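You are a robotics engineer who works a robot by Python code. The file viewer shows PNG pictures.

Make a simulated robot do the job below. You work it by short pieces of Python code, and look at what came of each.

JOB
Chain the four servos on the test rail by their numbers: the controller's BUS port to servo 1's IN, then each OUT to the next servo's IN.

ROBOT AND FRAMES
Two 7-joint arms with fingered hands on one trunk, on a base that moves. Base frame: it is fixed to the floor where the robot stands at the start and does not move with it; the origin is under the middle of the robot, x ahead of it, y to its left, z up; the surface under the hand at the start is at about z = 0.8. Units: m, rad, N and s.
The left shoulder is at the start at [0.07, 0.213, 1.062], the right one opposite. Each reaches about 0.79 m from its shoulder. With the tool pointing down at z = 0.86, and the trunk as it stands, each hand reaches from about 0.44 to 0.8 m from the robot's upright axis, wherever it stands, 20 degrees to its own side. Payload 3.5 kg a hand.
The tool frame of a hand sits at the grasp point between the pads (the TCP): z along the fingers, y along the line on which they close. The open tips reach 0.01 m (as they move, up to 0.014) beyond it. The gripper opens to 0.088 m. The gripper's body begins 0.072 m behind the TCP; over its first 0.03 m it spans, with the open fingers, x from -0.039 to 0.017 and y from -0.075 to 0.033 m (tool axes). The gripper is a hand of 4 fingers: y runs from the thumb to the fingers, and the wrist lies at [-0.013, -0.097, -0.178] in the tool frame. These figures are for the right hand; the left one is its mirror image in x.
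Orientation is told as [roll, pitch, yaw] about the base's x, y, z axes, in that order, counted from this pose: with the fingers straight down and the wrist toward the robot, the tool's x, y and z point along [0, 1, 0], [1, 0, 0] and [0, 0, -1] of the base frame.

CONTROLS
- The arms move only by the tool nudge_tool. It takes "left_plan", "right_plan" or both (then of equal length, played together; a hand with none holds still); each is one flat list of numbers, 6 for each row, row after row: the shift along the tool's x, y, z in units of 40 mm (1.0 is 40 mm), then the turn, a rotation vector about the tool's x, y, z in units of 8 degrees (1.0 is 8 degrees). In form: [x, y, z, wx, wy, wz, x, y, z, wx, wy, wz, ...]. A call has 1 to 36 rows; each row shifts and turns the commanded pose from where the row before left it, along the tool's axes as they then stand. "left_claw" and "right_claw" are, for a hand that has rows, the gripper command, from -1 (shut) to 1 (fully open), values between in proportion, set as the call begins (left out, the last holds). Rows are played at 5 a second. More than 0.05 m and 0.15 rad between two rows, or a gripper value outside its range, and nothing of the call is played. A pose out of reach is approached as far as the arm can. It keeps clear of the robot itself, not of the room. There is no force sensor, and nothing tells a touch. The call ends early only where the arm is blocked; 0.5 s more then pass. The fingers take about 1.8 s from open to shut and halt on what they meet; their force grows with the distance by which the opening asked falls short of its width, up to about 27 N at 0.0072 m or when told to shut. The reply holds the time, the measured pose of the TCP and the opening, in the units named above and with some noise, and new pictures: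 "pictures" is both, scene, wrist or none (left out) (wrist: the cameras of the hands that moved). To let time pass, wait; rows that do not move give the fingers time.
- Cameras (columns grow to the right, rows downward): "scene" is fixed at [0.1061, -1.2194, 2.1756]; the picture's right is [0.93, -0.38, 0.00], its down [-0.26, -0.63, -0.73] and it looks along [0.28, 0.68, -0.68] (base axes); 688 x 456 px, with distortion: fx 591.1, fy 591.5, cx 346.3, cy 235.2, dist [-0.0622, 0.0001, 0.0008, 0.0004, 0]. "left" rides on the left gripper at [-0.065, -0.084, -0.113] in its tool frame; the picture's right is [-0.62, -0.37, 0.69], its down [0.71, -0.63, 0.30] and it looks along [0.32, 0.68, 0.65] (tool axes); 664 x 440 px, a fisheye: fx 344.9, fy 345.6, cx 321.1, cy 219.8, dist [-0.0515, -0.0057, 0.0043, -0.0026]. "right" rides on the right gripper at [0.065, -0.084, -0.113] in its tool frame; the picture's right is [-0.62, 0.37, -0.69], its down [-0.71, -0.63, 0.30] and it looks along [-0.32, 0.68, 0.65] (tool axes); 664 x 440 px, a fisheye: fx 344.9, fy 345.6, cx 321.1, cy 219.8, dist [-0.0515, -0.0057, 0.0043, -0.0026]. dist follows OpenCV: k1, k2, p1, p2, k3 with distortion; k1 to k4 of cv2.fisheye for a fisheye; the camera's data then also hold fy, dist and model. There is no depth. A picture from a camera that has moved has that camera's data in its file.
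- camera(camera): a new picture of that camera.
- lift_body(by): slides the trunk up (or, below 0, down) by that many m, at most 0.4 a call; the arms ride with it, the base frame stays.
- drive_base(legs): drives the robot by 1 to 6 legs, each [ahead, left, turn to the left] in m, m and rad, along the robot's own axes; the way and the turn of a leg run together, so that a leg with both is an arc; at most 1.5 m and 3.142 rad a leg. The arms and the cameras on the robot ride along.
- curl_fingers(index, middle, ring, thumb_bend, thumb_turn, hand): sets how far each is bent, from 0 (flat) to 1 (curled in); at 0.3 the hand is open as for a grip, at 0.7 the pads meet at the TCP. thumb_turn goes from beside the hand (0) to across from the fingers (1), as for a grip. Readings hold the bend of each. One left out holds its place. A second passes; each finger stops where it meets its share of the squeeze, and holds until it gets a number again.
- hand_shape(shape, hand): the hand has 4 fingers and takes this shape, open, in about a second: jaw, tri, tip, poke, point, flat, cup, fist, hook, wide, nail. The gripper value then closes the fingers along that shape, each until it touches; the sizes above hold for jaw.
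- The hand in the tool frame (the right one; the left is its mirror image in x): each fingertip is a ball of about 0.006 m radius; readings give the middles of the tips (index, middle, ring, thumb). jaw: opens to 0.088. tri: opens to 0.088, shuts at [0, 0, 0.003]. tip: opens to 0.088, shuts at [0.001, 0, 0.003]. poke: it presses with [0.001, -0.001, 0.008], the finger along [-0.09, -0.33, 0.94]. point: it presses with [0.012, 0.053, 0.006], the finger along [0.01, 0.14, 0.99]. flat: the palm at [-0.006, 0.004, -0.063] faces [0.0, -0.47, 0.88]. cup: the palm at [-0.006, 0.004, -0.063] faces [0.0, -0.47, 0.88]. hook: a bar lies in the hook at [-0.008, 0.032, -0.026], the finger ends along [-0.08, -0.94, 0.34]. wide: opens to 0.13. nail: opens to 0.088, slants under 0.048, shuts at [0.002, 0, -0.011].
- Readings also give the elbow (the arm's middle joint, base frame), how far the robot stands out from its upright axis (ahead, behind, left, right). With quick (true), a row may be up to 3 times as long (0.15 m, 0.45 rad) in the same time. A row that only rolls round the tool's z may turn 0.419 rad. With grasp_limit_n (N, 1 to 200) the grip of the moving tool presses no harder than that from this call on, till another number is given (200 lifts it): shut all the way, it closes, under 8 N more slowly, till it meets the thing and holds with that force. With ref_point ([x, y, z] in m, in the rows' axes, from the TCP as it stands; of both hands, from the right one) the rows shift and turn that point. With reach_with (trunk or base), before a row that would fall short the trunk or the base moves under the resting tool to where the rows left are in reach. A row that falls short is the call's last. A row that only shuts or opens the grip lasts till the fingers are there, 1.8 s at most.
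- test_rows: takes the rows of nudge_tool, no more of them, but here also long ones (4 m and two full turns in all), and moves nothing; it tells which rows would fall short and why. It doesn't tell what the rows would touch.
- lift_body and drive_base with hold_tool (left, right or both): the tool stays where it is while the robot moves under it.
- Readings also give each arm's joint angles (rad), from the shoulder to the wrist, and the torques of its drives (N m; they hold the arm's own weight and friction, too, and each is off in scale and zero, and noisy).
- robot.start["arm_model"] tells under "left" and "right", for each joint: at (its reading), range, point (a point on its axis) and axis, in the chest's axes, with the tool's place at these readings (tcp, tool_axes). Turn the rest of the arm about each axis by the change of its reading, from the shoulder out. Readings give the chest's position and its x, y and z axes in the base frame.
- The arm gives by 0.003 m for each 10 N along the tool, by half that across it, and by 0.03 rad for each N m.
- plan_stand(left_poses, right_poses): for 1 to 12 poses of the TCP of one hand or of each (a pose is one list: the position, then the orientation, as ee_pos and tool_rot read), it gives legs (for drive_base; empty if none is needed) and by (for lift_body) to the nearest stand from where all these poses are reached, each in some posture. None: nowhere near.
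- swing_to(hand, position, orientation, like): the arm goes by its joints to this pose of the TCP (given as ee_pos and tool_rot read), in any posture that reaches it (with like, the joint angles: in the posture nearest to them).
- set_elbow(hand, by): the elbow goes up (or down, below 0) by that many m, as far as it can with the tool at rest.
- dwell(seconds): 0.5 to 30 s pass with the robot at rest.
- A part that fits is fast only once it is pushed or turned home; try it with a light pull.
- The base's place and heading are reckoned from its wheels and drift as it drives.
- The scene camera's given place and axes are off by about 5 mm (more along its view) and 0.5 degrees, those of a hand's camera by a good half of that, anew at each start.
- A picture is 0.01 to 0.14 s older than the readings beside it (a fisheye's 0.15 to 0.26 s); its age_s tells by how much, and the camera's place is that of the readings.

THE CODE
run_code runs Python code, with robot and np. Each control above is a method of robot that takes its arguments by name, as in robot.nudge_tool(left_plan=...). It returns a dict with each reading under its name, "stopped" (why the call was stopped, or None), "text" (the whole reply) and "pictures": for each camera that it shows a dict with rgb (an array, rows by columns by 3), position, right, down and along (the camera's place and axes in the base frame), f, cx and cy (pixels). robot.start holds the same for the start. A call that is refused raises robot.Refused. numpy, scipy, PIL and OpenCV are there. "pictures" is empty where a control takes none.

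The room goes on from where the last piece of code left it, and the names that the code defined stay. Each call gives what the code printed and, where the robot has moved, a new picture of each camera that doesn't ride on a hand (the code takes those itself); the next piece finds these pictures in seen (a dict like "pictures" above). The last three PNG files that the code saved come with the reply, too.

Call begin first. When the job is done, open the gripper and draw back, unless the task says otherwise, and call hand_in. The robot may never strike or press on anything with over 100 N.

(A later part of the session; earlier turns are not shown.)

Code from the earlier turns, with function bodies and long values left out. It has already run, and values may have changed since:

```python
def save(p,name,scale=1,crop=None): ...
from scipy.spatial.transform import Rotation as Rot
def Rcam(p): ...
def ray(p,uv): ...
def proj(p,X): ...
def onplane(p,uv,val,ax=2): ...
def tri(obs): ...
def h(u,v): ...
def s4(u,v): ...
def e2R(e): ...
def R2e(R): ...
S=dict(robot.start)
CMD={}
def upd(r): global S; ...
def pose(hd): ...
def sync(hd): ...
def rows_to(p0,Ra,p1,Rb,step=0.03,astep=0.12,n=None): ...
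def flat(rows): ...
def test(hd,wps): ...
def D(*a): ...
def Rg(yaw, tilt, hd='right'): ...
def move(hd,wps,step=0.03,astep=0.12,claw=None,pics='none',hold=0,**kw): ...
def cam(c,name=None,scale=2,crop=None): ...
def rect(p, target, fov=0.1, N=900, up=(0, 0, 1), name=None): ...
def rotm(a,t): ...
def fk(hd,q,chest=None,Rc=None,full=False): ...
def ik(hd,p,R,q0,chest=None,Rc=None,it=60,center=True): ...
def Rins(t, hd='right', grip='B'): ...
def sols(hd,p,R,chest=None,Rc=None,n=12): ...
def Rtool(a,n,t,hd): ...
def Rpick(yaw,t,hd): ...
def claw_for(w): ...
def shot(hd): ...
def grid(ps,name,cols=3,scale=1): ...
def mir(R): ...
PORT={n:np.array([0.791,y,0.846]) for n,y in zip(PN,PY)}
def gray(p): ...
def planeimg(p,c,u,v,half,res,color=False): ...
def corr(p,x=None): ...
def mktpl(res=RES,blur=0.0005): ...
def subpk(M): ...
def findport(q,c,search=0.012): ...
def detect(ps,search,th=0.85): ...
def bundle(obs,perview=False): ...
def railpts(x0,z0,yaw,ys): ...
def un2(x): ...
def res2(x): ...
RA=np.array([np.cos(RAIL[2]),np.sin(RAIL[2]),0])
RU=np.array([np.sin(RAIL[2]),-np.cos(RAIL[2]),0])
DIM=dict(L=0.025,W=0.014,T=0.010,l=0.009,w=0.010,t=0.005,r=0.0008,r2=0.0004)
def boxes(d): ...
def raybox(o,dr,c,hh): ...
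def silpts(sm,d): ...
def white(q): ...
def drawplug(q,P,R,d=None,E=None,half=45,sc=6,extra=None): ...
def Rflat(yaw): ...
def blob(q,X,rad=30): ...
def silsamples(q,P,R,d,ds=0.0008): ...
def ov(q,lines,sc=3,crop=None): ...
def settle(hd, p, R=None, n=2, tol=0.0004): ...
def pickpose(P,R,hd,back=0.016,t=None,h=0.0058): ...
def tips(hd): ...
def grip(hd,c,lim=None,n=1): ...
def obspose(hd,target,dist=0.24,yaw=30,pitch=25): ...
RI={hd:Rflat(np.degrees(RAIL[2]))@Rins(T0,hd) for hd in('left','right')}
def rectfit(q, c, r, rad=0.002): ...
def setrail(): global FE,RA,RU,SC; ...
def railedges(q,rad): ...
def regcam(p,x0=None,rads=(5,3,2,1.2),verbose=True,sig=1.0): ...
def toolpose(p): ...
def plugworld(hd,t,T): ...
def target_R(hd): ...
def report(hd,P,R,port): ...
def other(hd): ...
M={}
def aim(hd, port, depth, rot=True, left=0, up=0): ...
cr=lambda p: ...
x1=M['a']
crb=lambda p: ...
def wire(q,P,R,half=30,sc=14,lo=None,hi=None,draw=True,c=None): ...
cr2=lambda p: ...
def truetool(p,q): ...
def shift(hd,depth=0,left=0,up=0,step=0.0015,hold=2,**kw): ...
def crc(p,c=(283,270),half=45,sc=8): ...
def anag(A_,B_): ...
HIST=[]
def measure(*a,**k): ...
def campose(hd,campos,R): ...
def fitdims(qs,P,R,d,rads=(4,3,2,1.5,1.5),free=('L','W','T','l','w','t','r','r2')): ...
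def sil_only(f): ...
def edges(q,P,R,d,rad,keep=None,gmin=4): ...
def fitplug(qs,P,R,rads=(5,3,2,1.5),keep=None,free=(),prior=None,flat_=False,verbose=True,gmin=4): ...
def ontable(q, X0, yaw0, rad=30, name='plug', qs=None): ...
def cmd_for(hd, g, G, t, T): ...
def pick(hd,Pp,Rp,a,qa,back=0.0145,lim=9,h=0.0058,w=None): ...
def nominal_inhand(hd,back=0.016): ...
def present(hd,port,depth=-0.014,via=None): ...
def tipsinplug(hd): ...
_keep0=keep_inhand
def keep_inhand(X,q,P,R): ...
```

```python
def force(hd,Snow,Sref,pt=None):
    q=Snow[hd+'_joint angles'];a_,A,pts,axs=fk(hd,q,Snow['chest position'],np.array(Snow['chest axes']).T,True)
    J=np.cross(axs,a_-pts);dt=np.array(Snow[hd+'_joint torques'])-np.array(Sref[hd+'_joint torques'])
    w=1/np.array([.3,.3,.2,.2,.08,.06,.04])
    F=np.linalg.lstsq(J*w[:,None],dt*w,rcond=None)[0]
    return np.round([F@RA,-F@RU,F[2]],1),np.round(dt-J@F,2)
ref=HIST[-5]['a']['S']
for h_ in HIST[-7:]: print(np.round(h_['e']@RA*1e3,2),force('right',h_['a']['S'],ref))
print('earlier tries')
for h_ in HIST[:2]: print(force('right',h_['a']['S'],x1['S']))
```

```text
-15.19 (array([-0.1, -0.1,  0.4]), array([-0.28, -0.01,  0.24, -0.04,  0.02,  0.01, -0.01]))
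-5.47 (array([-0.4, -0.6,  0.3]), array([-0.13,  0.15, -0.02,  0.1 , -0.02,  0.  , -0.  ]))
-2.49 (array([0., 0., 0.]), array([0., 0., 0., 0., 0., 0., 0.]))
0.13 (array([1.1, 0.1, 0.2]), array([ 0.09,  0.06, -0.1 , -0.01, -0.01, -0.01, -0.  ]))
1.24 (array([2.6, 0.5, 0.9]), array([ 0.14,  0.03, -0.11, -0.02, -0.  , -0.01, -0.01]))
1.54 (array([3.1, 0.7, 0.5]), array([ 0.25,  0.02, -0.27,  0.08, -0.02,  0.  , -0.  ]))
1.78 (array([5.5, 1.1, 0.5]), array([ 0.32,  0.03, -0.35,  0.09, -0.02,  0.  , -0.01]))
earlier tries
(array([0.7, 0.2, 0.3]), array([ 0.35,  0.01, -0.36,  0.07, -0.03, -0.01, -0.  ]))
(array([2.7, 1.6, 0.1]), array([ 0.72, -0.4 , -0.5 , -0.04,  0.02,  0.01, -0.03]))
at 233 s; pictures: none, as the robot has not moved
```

```python
shift('right',3,0,0.0,step=0.001,hold=0)
print(force('right',S,ref))
measure('right','BUS',rads=(5,4,3,2,1.5,1.2));print((M['t']-CMD['right'][0])*1e3,tipsinplug('right'),force('right',S,ref))
```

```text
right at [0.7711 0.3192 0.8451] err mm [-3.5  0.5 -1.2] rot err deg [-0.12 -0.15  0.45] open 0.0059
(array([8.3, 1.7, 0.9]), array([ 0.59,  0.22, -0.58, -0.09, -0.03, -0.06, -0.03]))
n [43, 87] shift in hand mm [-1.3  0.   0.3] deg [-0.2 -2.1 -2. ] true-read mm [-1.   0.1  0.6] read-cmd [-3.4  0.5 -1.3]
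nose vs slot: depth 3.03 left 0.10 up 0.31 mm | roll 1.3 pitch -1.4 yaw -2.7 deg
[-4.4031  0.694  -0.673 ] [[-11.9571 -10.2733   2.2082]
 [-12.5477  10.4159   2.0814]] (array([8.2, 1.1, 1.2]), array([ 0.39, -0.01, -0.37,  0.05, -0.02, -0.01, -0.  ]))
at 235 s; pictures: scene, plug.png
```

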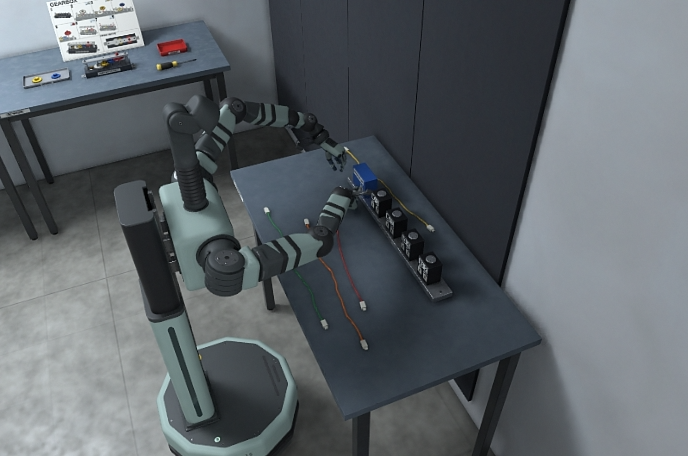

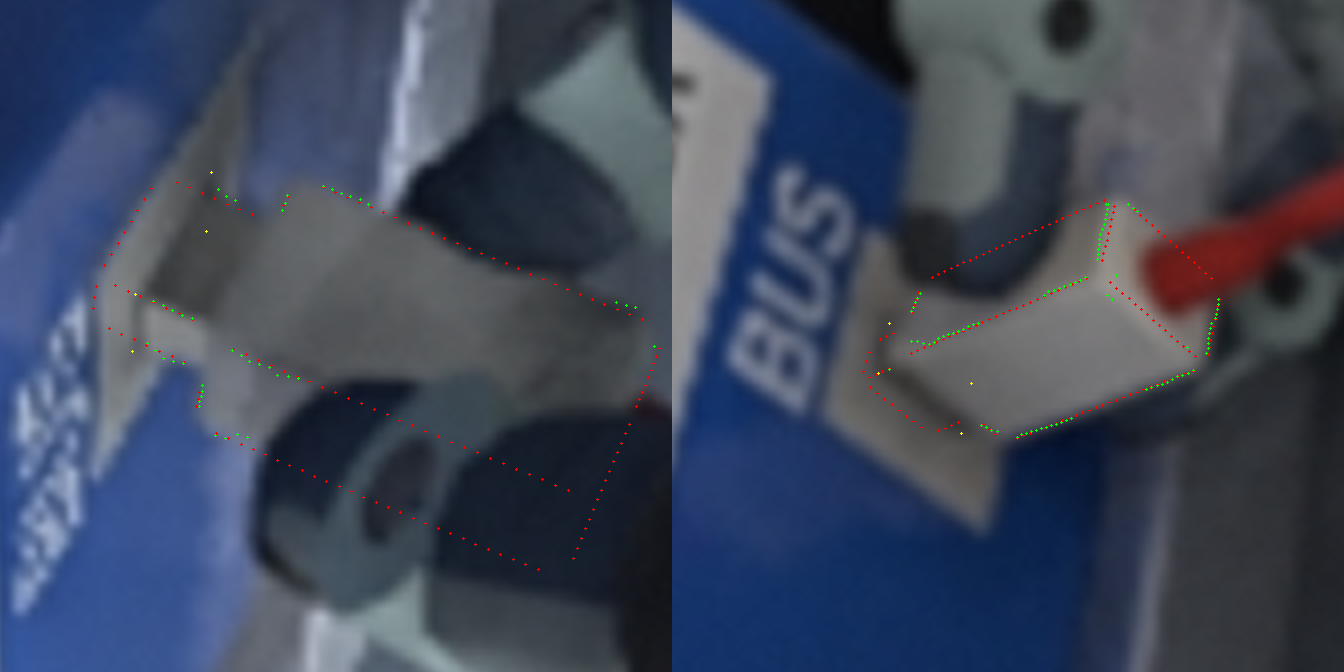

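```python
grip('right',-1,14,1)
shift('right',4,-0.8,0.3,step=0.0013,hold=0)
print(force('right',S,ref))
measure('right','BUS',rads=(5,4,3,2,1.5,1.2));print((M['t']-CMD['right'][0])*1e3,tipsinplug('right'),force('right',S,ref))
```

```text
open 0.0057 [0.0016, 0.0099, 0.0037] [-0.0011, -0.0102, 0.0022] [0.7713 0.3192 0.8448]
right at [0.7712 0.3177 0.8454] err mm [-7.4 -0.2 -1.2] rot err deg [-0.24  0.05  0.85] open 0.0057
(array([10.6,  0.6,  4. ]), array([ 0.65, -0.1 , -0.53, -0.07, -0.  , -0.02, -0.01]))
n [23, 90] shift in hand mm [-0.2 -0.2  0.3] deg [-0.  -2.8  1. ] true-read mm [-0.4 -0.4  0. ] read-cmd [-5.9  1.6 -1.7]
nose vs slot: depth 4.90 left -0.24 up 0.23 mm | roll 1.3 pitch -4.1 yaw -1.5 deg
[-6.2929  1.1525 -1.7099] [[ -9.8707 -10.8773   1.7947]
 [-10.7988  10.1312   2.9785]] (array([10.3,  1.3,  2.6]), array([ 0.6 ,  0.02, -0.58,  0.02, -0.02, -0.02, -0.01]))
at 237 s; pictures: scene, plug.png
```

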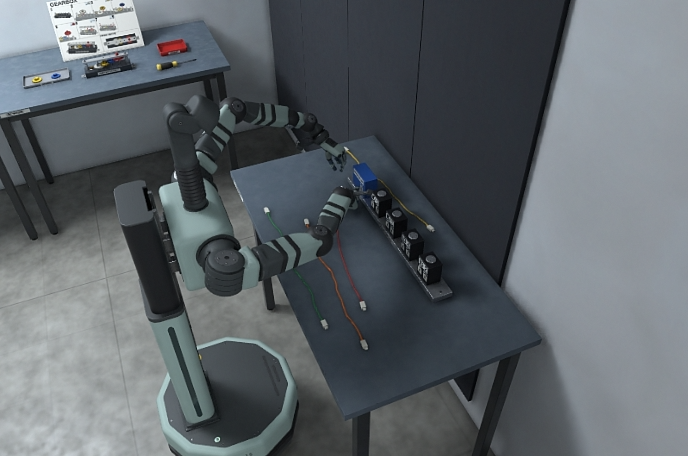

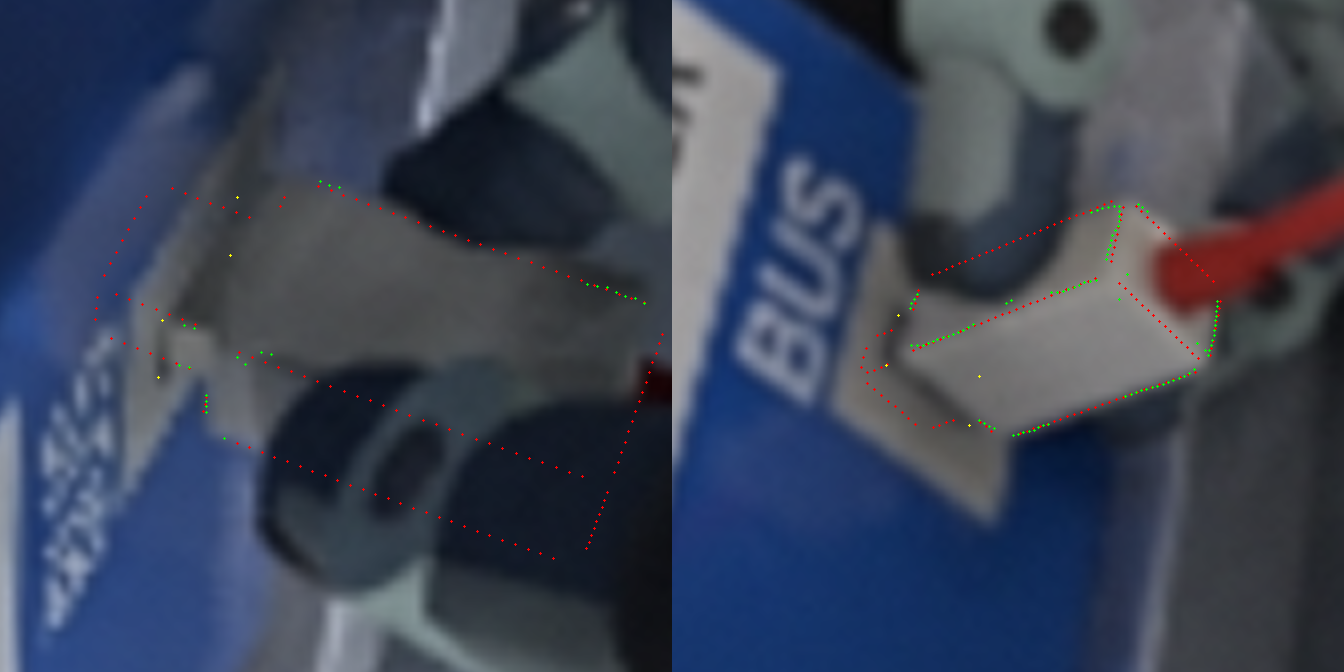

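```python
shift('right',5,-0.3,0.8,step=0.0017,hold=0)
print(force('right',S,ref))
measure('right','BUS',rads=(5,4,3,2,1.5,1.2));print((M['t']-CMD['right'][0])*1e3,tipsinplug('right'),force('right',S,ref))
```

```text
right at [0.7745 0.3199 0.8461] err mm [-9.1  2.2 -1.3] rot err deg [-0.08  0.03  0.79] open 0.0058
(array([15.6,  3.3,  0.4]), array([ 0.85,  0.2 , -0.93, -0.04, -0.05, -0.06, -0.06]))
n [8, 62] shift in hand mm [ 1.5 -0.1 -0.5] deg [-0.1 -0.7  6.6] true-read mm [ 0.7 -0.2  0.4] read-cmd [-9.   2.2 -1.3]
nose vs slot: depth 9.31 left 1.21 up 1.45 mm | roll 1.5 pitch -4.6 yaw 5.4 deg
[-8.3444  1.9998 -0.8999] [[-12.4445  -9.4288   1.4303]
 [-11.3909  10.8433   2.0495]] (array([15.3,  2.3,  0.6]), array([ 0.51,  0.09, -0.63,  0.18, -0.04,  0.  , -0.02]))
at 238 s; pictures: scene, plug.png
```

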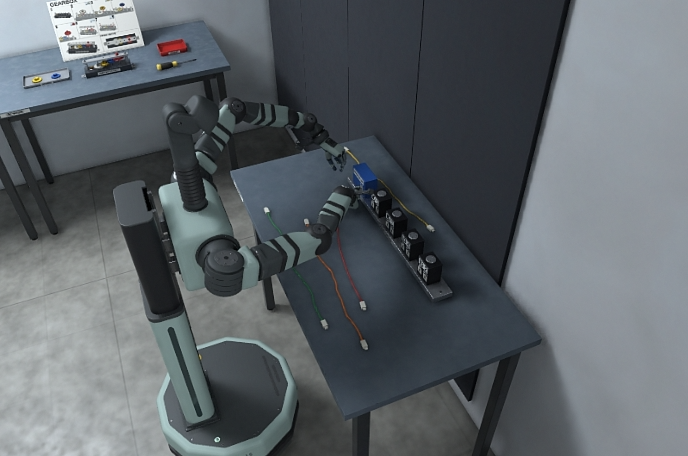

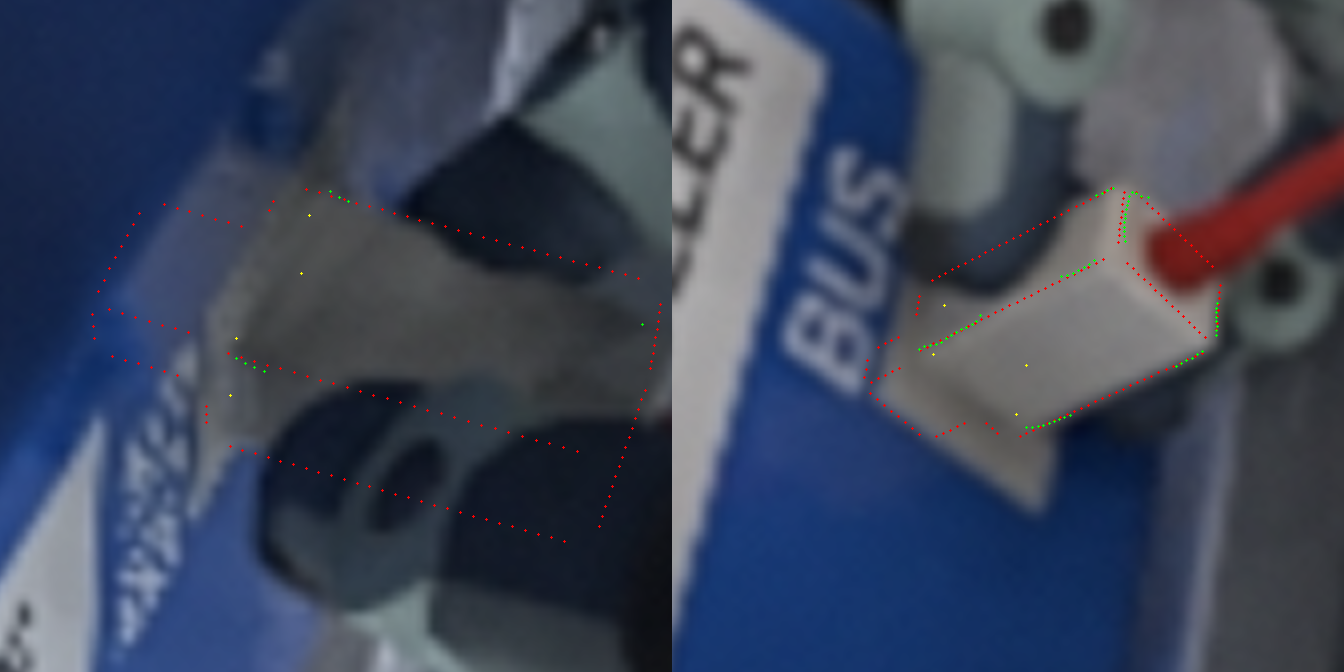

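```python
def seated(qs,port,hd='right',keep=None,name=None,d0=(4,5,6,7,8,9)):
    R_=target_R(hd);best=None
    kp=keep or (lambda X,q,P,R:(((X@R.T+P)-PORT[port])@RA<-0.002)&~((X[:,0]<-DIM['L']+0.001)&(np.abs(X[:,1])<0.0042)))
    def pr(P,R):
        m=P+0.004*R[:,0]-PORT[port];return np.r_[m@RU/0.00015,(m[2]-0.0002)/0.00015,Rot.from_matrix(R@R_.T).as_rotvec()/0.015]
    for dd in d0:
        P=PORT[port]+(dd*1e-3-DIM['l'])*RA
        P,R,d,E=fitplug(qs,P,R_,rads=(2,1.5,1.2),keep=kp,prior=pr,verbose=False)
        sc=0
        for q,(sm,uv,nn,w) in zip(qs,E):
            if len(sm): r_=((proj(q,silpts(sm,d)@R.T+P)-uv)*nn).sum(1);sc+=(w*np.exp(-r_**2/0.5)).sum()
        if best is None or sc>best[0]: best=(sc,P,R,E)
    sc,P,R,E=best;dep=(P+DIM['l']*R[:,0]-PORT[port])@RA*1e3
    print(port,'seated depth %.2f of 8'%dep,'rot',np.round(np.degrees(Rot.from_matrix(R@R_.T).as_rotvec()),1),'score',round(sc))
    ims=[drawplug(q,P,R,None,e,half=42,sc=8) for q,e in zip(qs,E)]
    if name: grid(ims,name,len(ims))
    return dep,ims
seated([M['qb']],'BUS',keep=keep_inhand)
shift('right',-7.5,1.2,-0.6,step=0.002,hold=1);print(force('right',S,ref))
shift('right',-2,0,0,step=0.002,hold=1);print(force('right',S,ref))
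b=shot('left');print(force('right',S,ref));qb=regcam(b);seated([qb],'BUS',keep=keep_inhand,name='plug');
```

```text
BUS seated depth 8.59 of 8 rot [0.  0.1 0. ] score 33
right at [0.774  0.3192 0.8467] err mm [-2.1  0.4 -0.1] rot err deg [-0.24 -0.18  0.39] open 0.0053
(array([ 6.3,  1.7, -0.4]), array([-0.04,  0.5 , -0.39,  0.38, -0.09, -0.03,  0.06]))
right at [0.7736 0.319  0.8459] err mm [-0.5  0.3 -0.9] rot err deg [-0.21 -0.23  0.33] open 0.0048
(array([ 1.6, -1. ,  1.8]), array([-0.07,  0.24, -0.24,  0.36, -0.06,  0.01,  0.08]))
(array([ 2. , -0.7,  2.2]), array([ 0.19,  0.39, -0.37,  0.06, -0.06, -0.06,  0.02]))
left reg n 196 195 med 0.06 dx mm [ 0.3 -0.3 -0.3] mrad [ 0.6  0.7 -0. ] rects [0, 9, 13]
BUS seated depth 8.65 of 8 rot [0.  0.6 0.5] score 26
at 240 s; pictures: scene, plug.png
```

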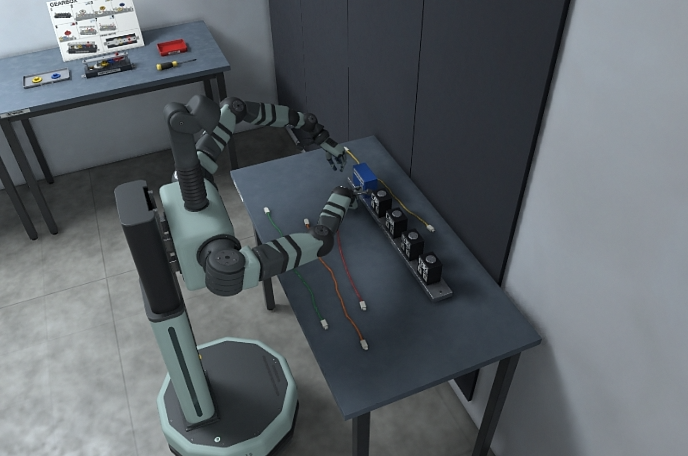

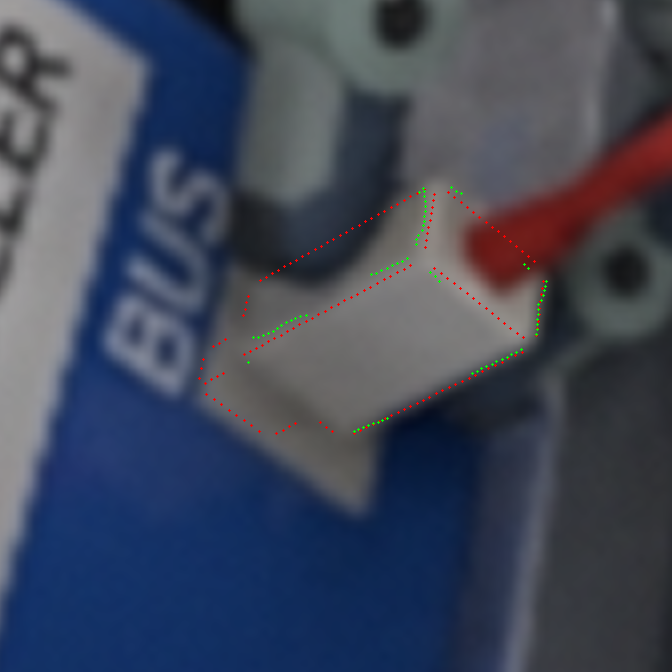

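```python
shift('right',-3,0,-0.5,step=0.0015,hold=1);print('pull',force('right',S,ref))
b=shot('left');print(force('right',S,ref));seated([regcam(b,verbose=False)],'BUS',keep=keep_inhand,d0=(6,7,8,9))
shift('right',2.0,0,0,step=0.002,hold=0)
def release(hd,w=0.026):
    grip(hd,claw_for(w),None,3);c,C=CMD[hd]
    move(hd,[(c-0.025*C[:,2],C)],step=0.006);move(hd,[(c-0.05*C[:,2]+[0,0,0.04],C)],step=0.015)
release('right')
a=shot('right');b=shot('left');seated([regcam(a),regcam(b)],'BUS',name='plug');save(b,'b',2)
```

```text
right at [0.7719 0.319  0.8466] err mm [0.8 0.3 0.3] rot err deg [-0.09 -0.28  0.05] open 0.0045
pull (array([-0.4,  1. , -0.7]), array([ 0.47, -0.07, -0.31, -0.12,  0.01, -0.03, -0.02]))
(array([-0.5, -1.5,  1.3]), array([ 0.1 ,  0.27, -0.21,  0.03, -0.04, -0.04,  0.01]))
BUS seated depth 8.26 of 8 rot [0.  0.6 0.5] score 26
right at [0.7727 0.3188 0.8451] err mm [-0.4  0.1 -1.2] rot err deg [-0.07 -0.26  0.22] open 0.0056
open 0.0262 [0.0001, 0.0194, 0.0032] [0.0003, -0.0204, 0.0022] [0.7731 0.3184 0.8451]
right at [0.7578 0.2978 0.847 ] err mm [ 0.1 -1.3 -0.3] rot err deg [-0.09 -0.2   0.33] open 0.0261
right at [0.7416 0.2805 0.8886] err mm [-0.7  1.1  0.2] rot err deg [-0.12 -0.15  0.22] open 0.0261
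right reg n 263 258 med 0.15 dx mm [-0.4 -0.5  0.7] mrad [-1.2  0.9 -0.8] rects [0, 1, 2, 9, 13]
left reg n 204 202 med 0.06 dx mm [ 0.3 -0.3 -0.2] mrad [0.5 0.6 0.2] rects [0, 1, 2, 9, 13]
BUS seated depth 7.75 of 8 rot [0.1 1.2 0.7] score 135
at 250 s; pictures: scene, plug.png, b.png
```

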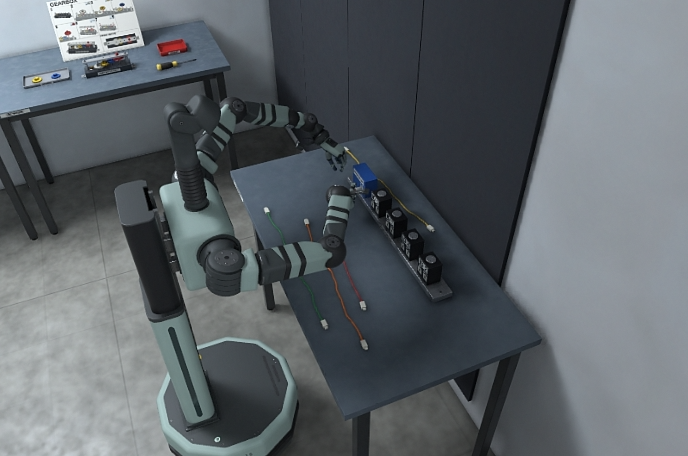

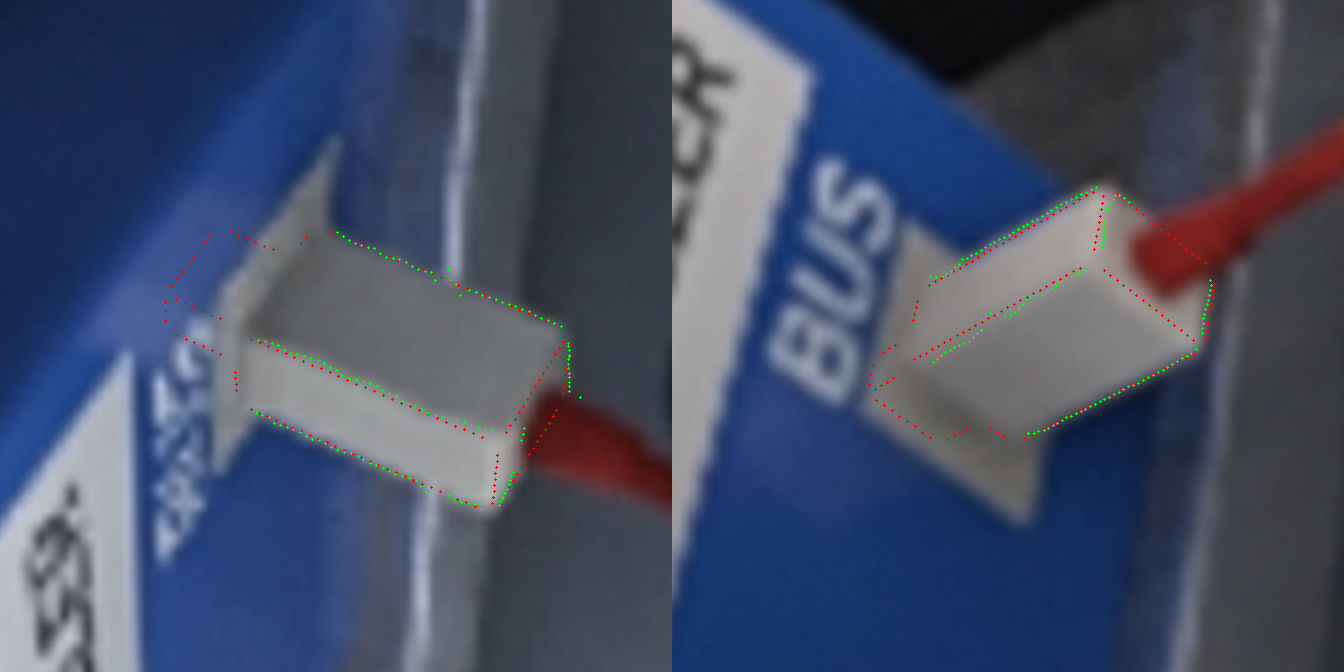

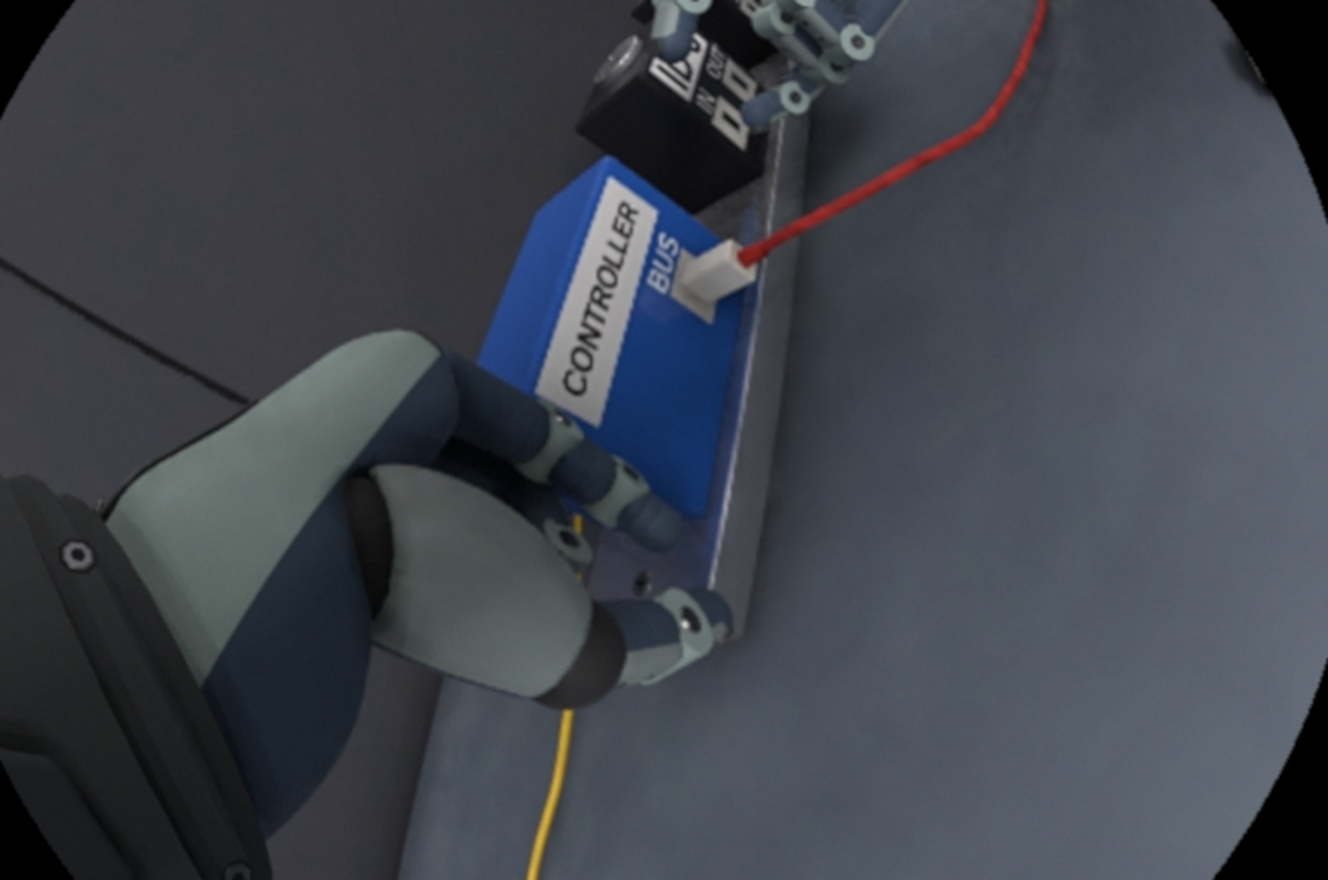

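```python
A_=crc(M['b'],(360,136),30,12);B_=crc(b,(360,136),30,12)
A_=np.clip(A_*(B_[:200,:200].mean()/A_[:200,:200].mean()),0,255).astype(np.uint8)
grid([A_,B_,anag(A_,B_),wire(regcam(a),PORT['BUS']-0.00025*RA,target_R('right'),30,12,60,200,False)],'cmp',2)
seated([regcam(b)],'BUS',d0=(7,8,9));seated([regcam(a)],'BUS',d0=(7,8,9));
```

```text
right reg n 263 258 med 0.15 dx mm [-0.4 -0.5  0.7] mrad [-1.2  0.9 -0.8] rects [0, 1, 2, 9, 13]
left reg n 204 202 med 0.06 dx mm [ 0.3 -0.3 -0.2] mrad [0.5 0.6 0.2] rects [0, 1, 2, 9, 13]
BUS seated depth 8.33 of 8 rot [0.  1.  0.7] score 56
right reg n 263 258 med 0.15 dx mm [-0.4 -0.5  0.7] mrad [-1.2  0.9 -0.8] rects [0, 1, 2, 9, 13]
BUS seated depth 7.76 of 8 rot [ 0.1  0.3 -0.2] score 75
at 250 s; pictures: cmp.png
```

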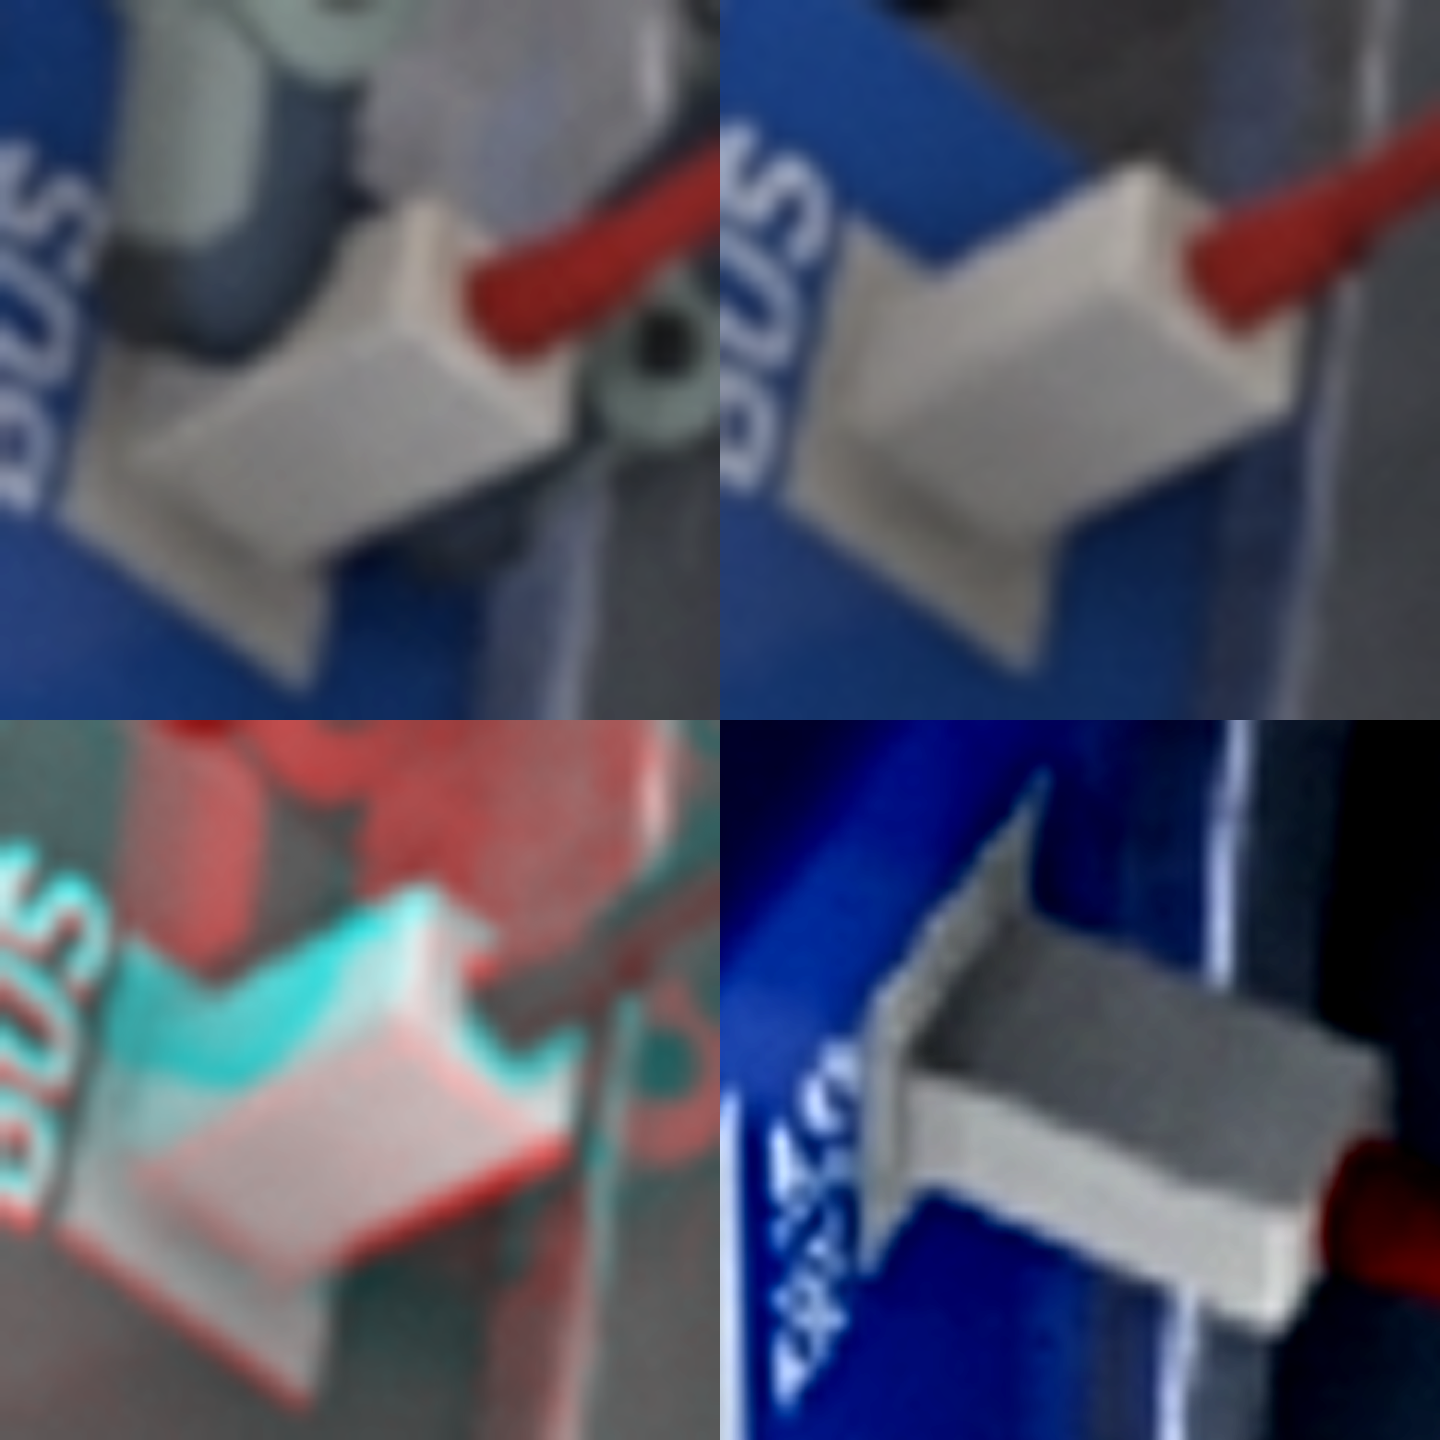

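```python
c,C=CMD['right']
move('right',[(c+[-0.03,-0.05,0.05],C),([0.62,-0.02,0.95],Rpick(90,35,'right')),([0.56,-0.18,0.92],e2R(D(0,0,20)))])
a=shot('right');save(a,'a',2)
s_=cam('scene');save(s_,'s',4,(230,120,550,430))
```

```text
right at [ 0.5607 -0.1833  0.9188] err mm [ 0.7 -3.3 -1.2] rot err deg [-0.1  -0.22  0.23] open 0.0261
at 256 s; pictures: scene, a.png, s.png
```

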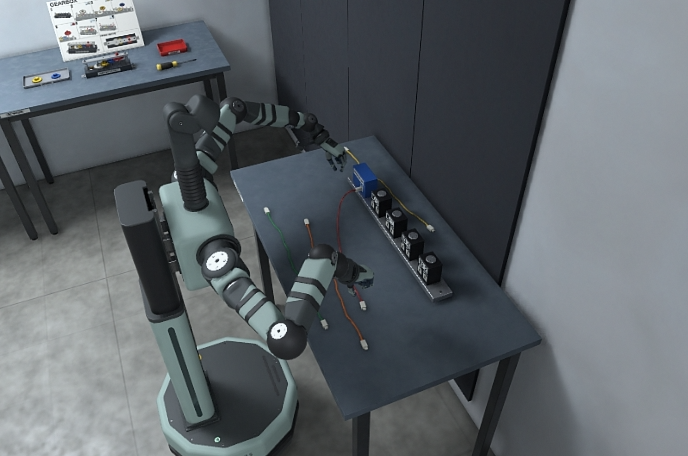

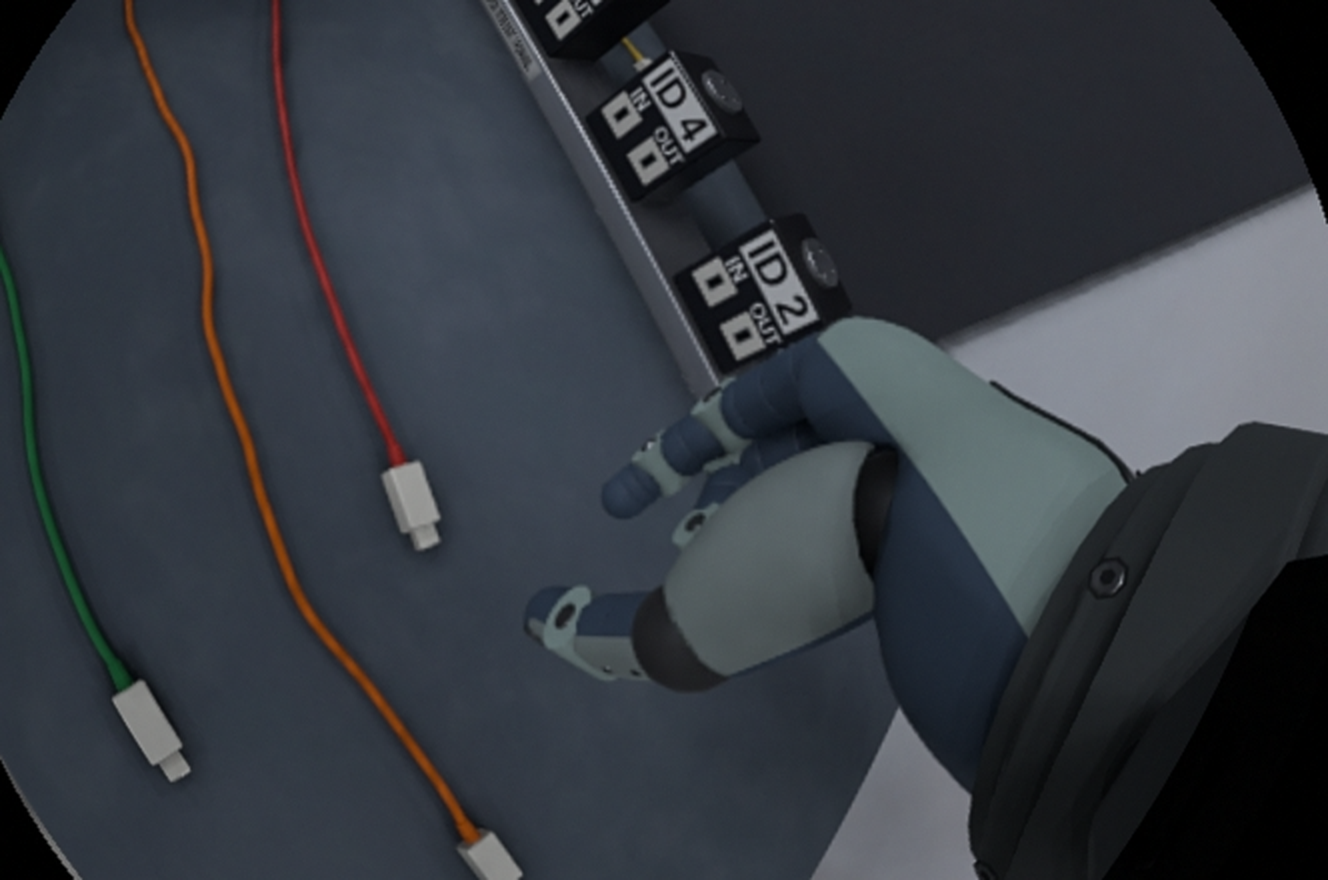

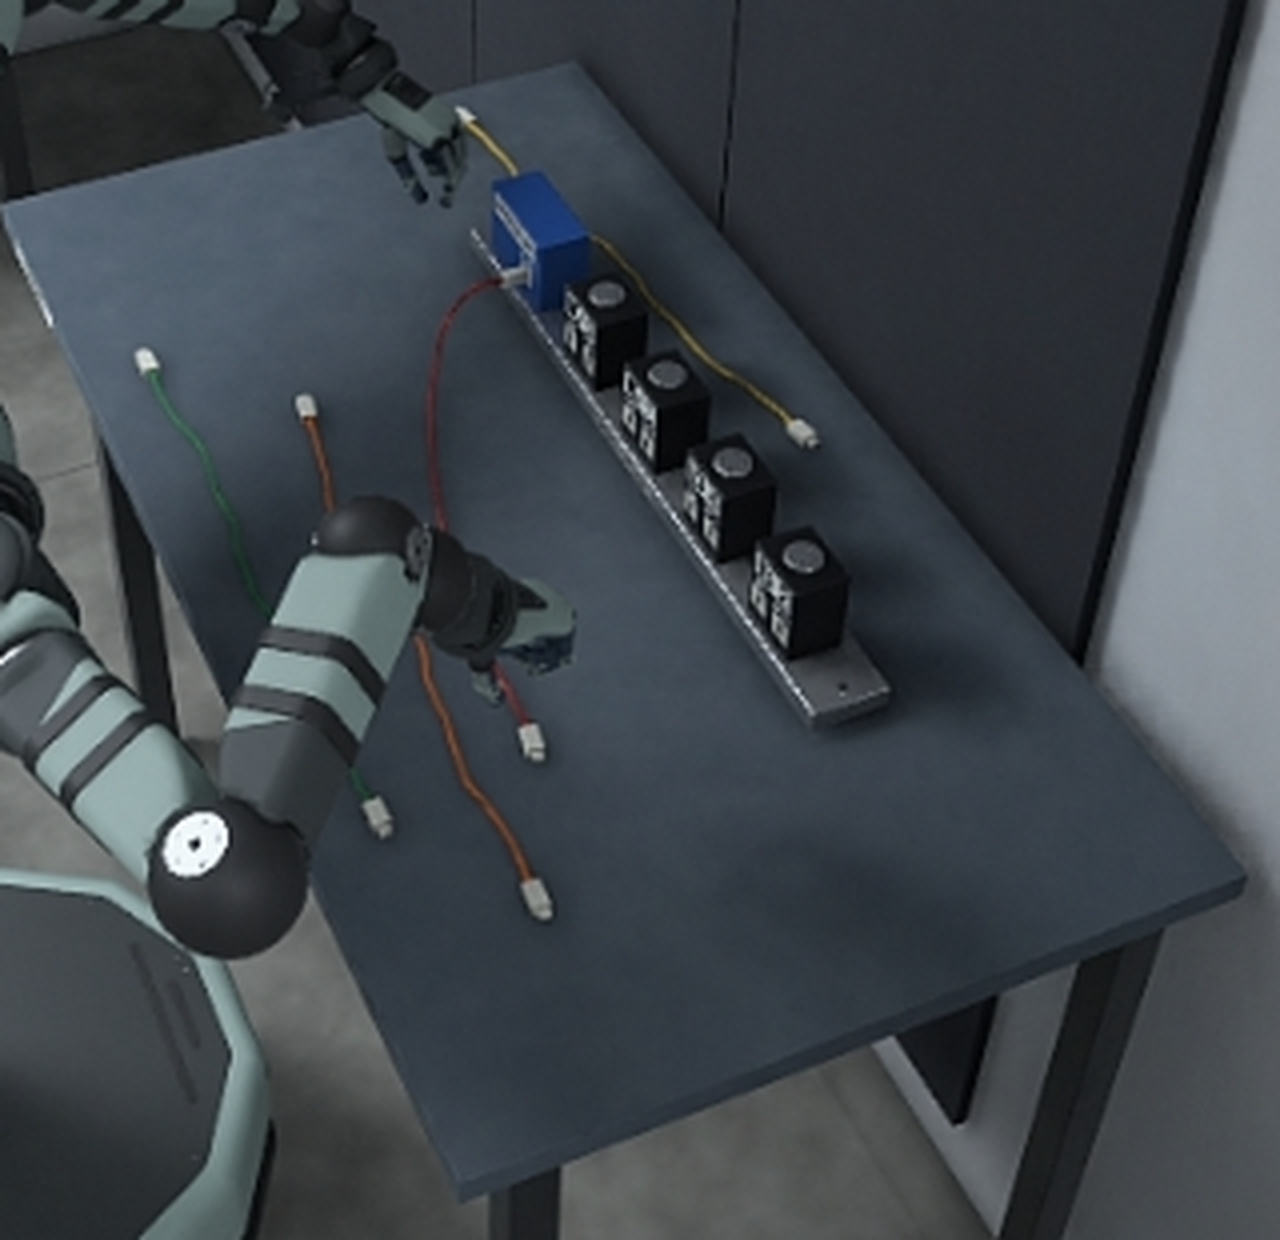

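```python
print(S['right_elbow'],S['right_joint angles'])
qa=regcam(a);Pp,Rp=ontable(qa,onplane(qa,h(412,500),0.807),-90)
g,G=pickpose(Pp,Rp,'left')
move('right',[([0.62,-0.34,1.02],e2R(D(0,0,20)))]);print(S['right_elbow'])
test('left',[([0.68,0.40,0.98],e2R(D(0,-10,-40))),([0.62,0.05,0.95],G),(g+[0,0.02,0.03],G),(g,G),(g+[0,0,0.06],G),(PORT['1I']+[-0.08,0,0.03],RI['left']),(PORT['1I']-0.014*RA,RI['left'])]);
```

```text
[0.2855, -0.4009, 1.0931] [1.88, 1.4, 1.648, 2.3, 1.272, 0.061, -0.99]
right reg n 307 307 med 0.07 dx mm [0.5 0.5 0.2] mrad [-0.4  0.5  0.9] rects [4, 5, 6, 7, 8, 11, 12]
plug [ 0.5867 -0.162   0.8052] yaw -99.0 score 139 med 0.13
right at [ 0.6221 -0.3413  1.0191] err mm [ 2.1 -1.3 -0.9] rot err deg [ 0.01 -0.18  0.11] open 0.0261
[0.2955, -0.3892, 1.1358]
every row is in reach
left fingertips at the last pose, as now bent (base frame): [[0.78, 0.108, 0.833], [0.748, 0.139, 0.849], [0.733, 0.136, 0.852], [0.778, 0.109, 0.86]]
at 259 s; pictures: scene, plug.png
```

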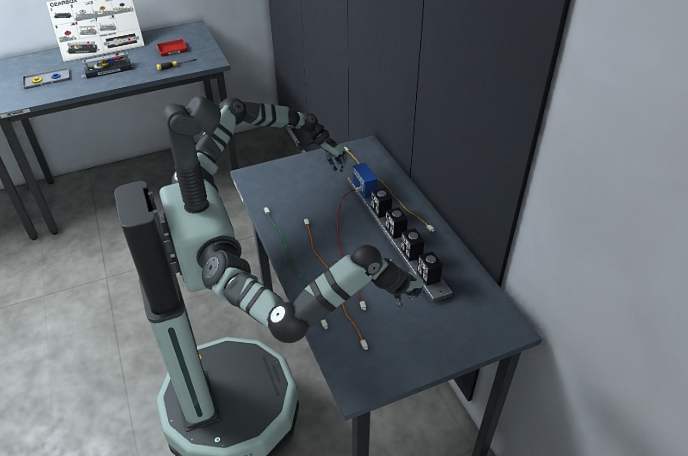

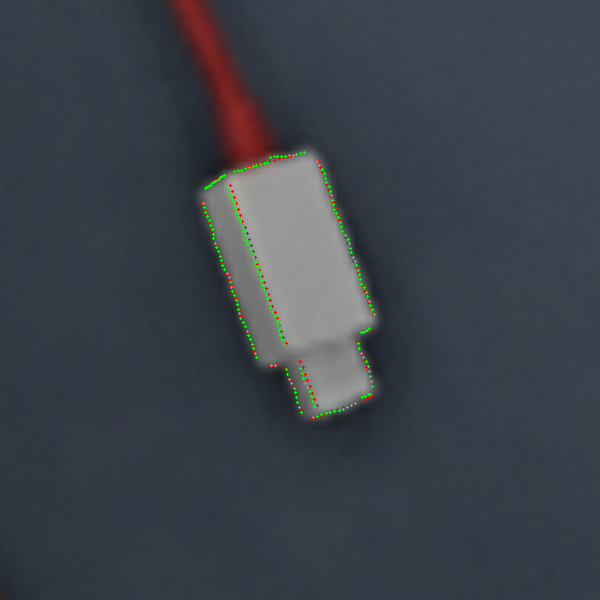

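```python
def hover(hd,Pp,Rp,via=(),w=0.032,reg=True):
    g,G=pickpose(Pp,Rp,hd);bk=-0.018*Rp[:,0]
    r=move(hd,list(via)+[(g+bk+[0,0,0.08],G),(g+bk+[0,0,0.022],G)],claw=claw_for(w))
    if r['stopped']: raise RuntimeError('stopped')
    a=shot(hd);qa=regcam(a) if reg else corr(a)
    yaw=np.degrees(np.arctan2(Rp[1,0],Rp[0,0]))
    P,R=ontable(qa,Pp-0.01*Rp[:,0],yaw)
    return P,R,a,qa
Pp,Rp,a,qa=hover('left',Pp,Rp,[([0.68,0.40,0.98],e2R(D(0,-10,-40))),([0.62,0.05,0.95],G)])
save(a,'a',2)
```

```text
left at [ 0.5938 -0.1269  0.8295] err mm [ 1.5 -0.  -0.5] rot err deg [-0.01 -0.35 -0.14] open 0.0316
left reg n 365 362 med 0.05 dx mm [-0.  -0.1 -0.1] mrad [ 0.2 -0.3 -1.1] rects [3, 4, 5, 6, 7, 8, 10, 11, 12]
plug [ 0.5866 -0.1616  0.8053] yaw -99.1 score 130 med 0.35
at 265 s; pictures: scene, plug.png, a.png
```

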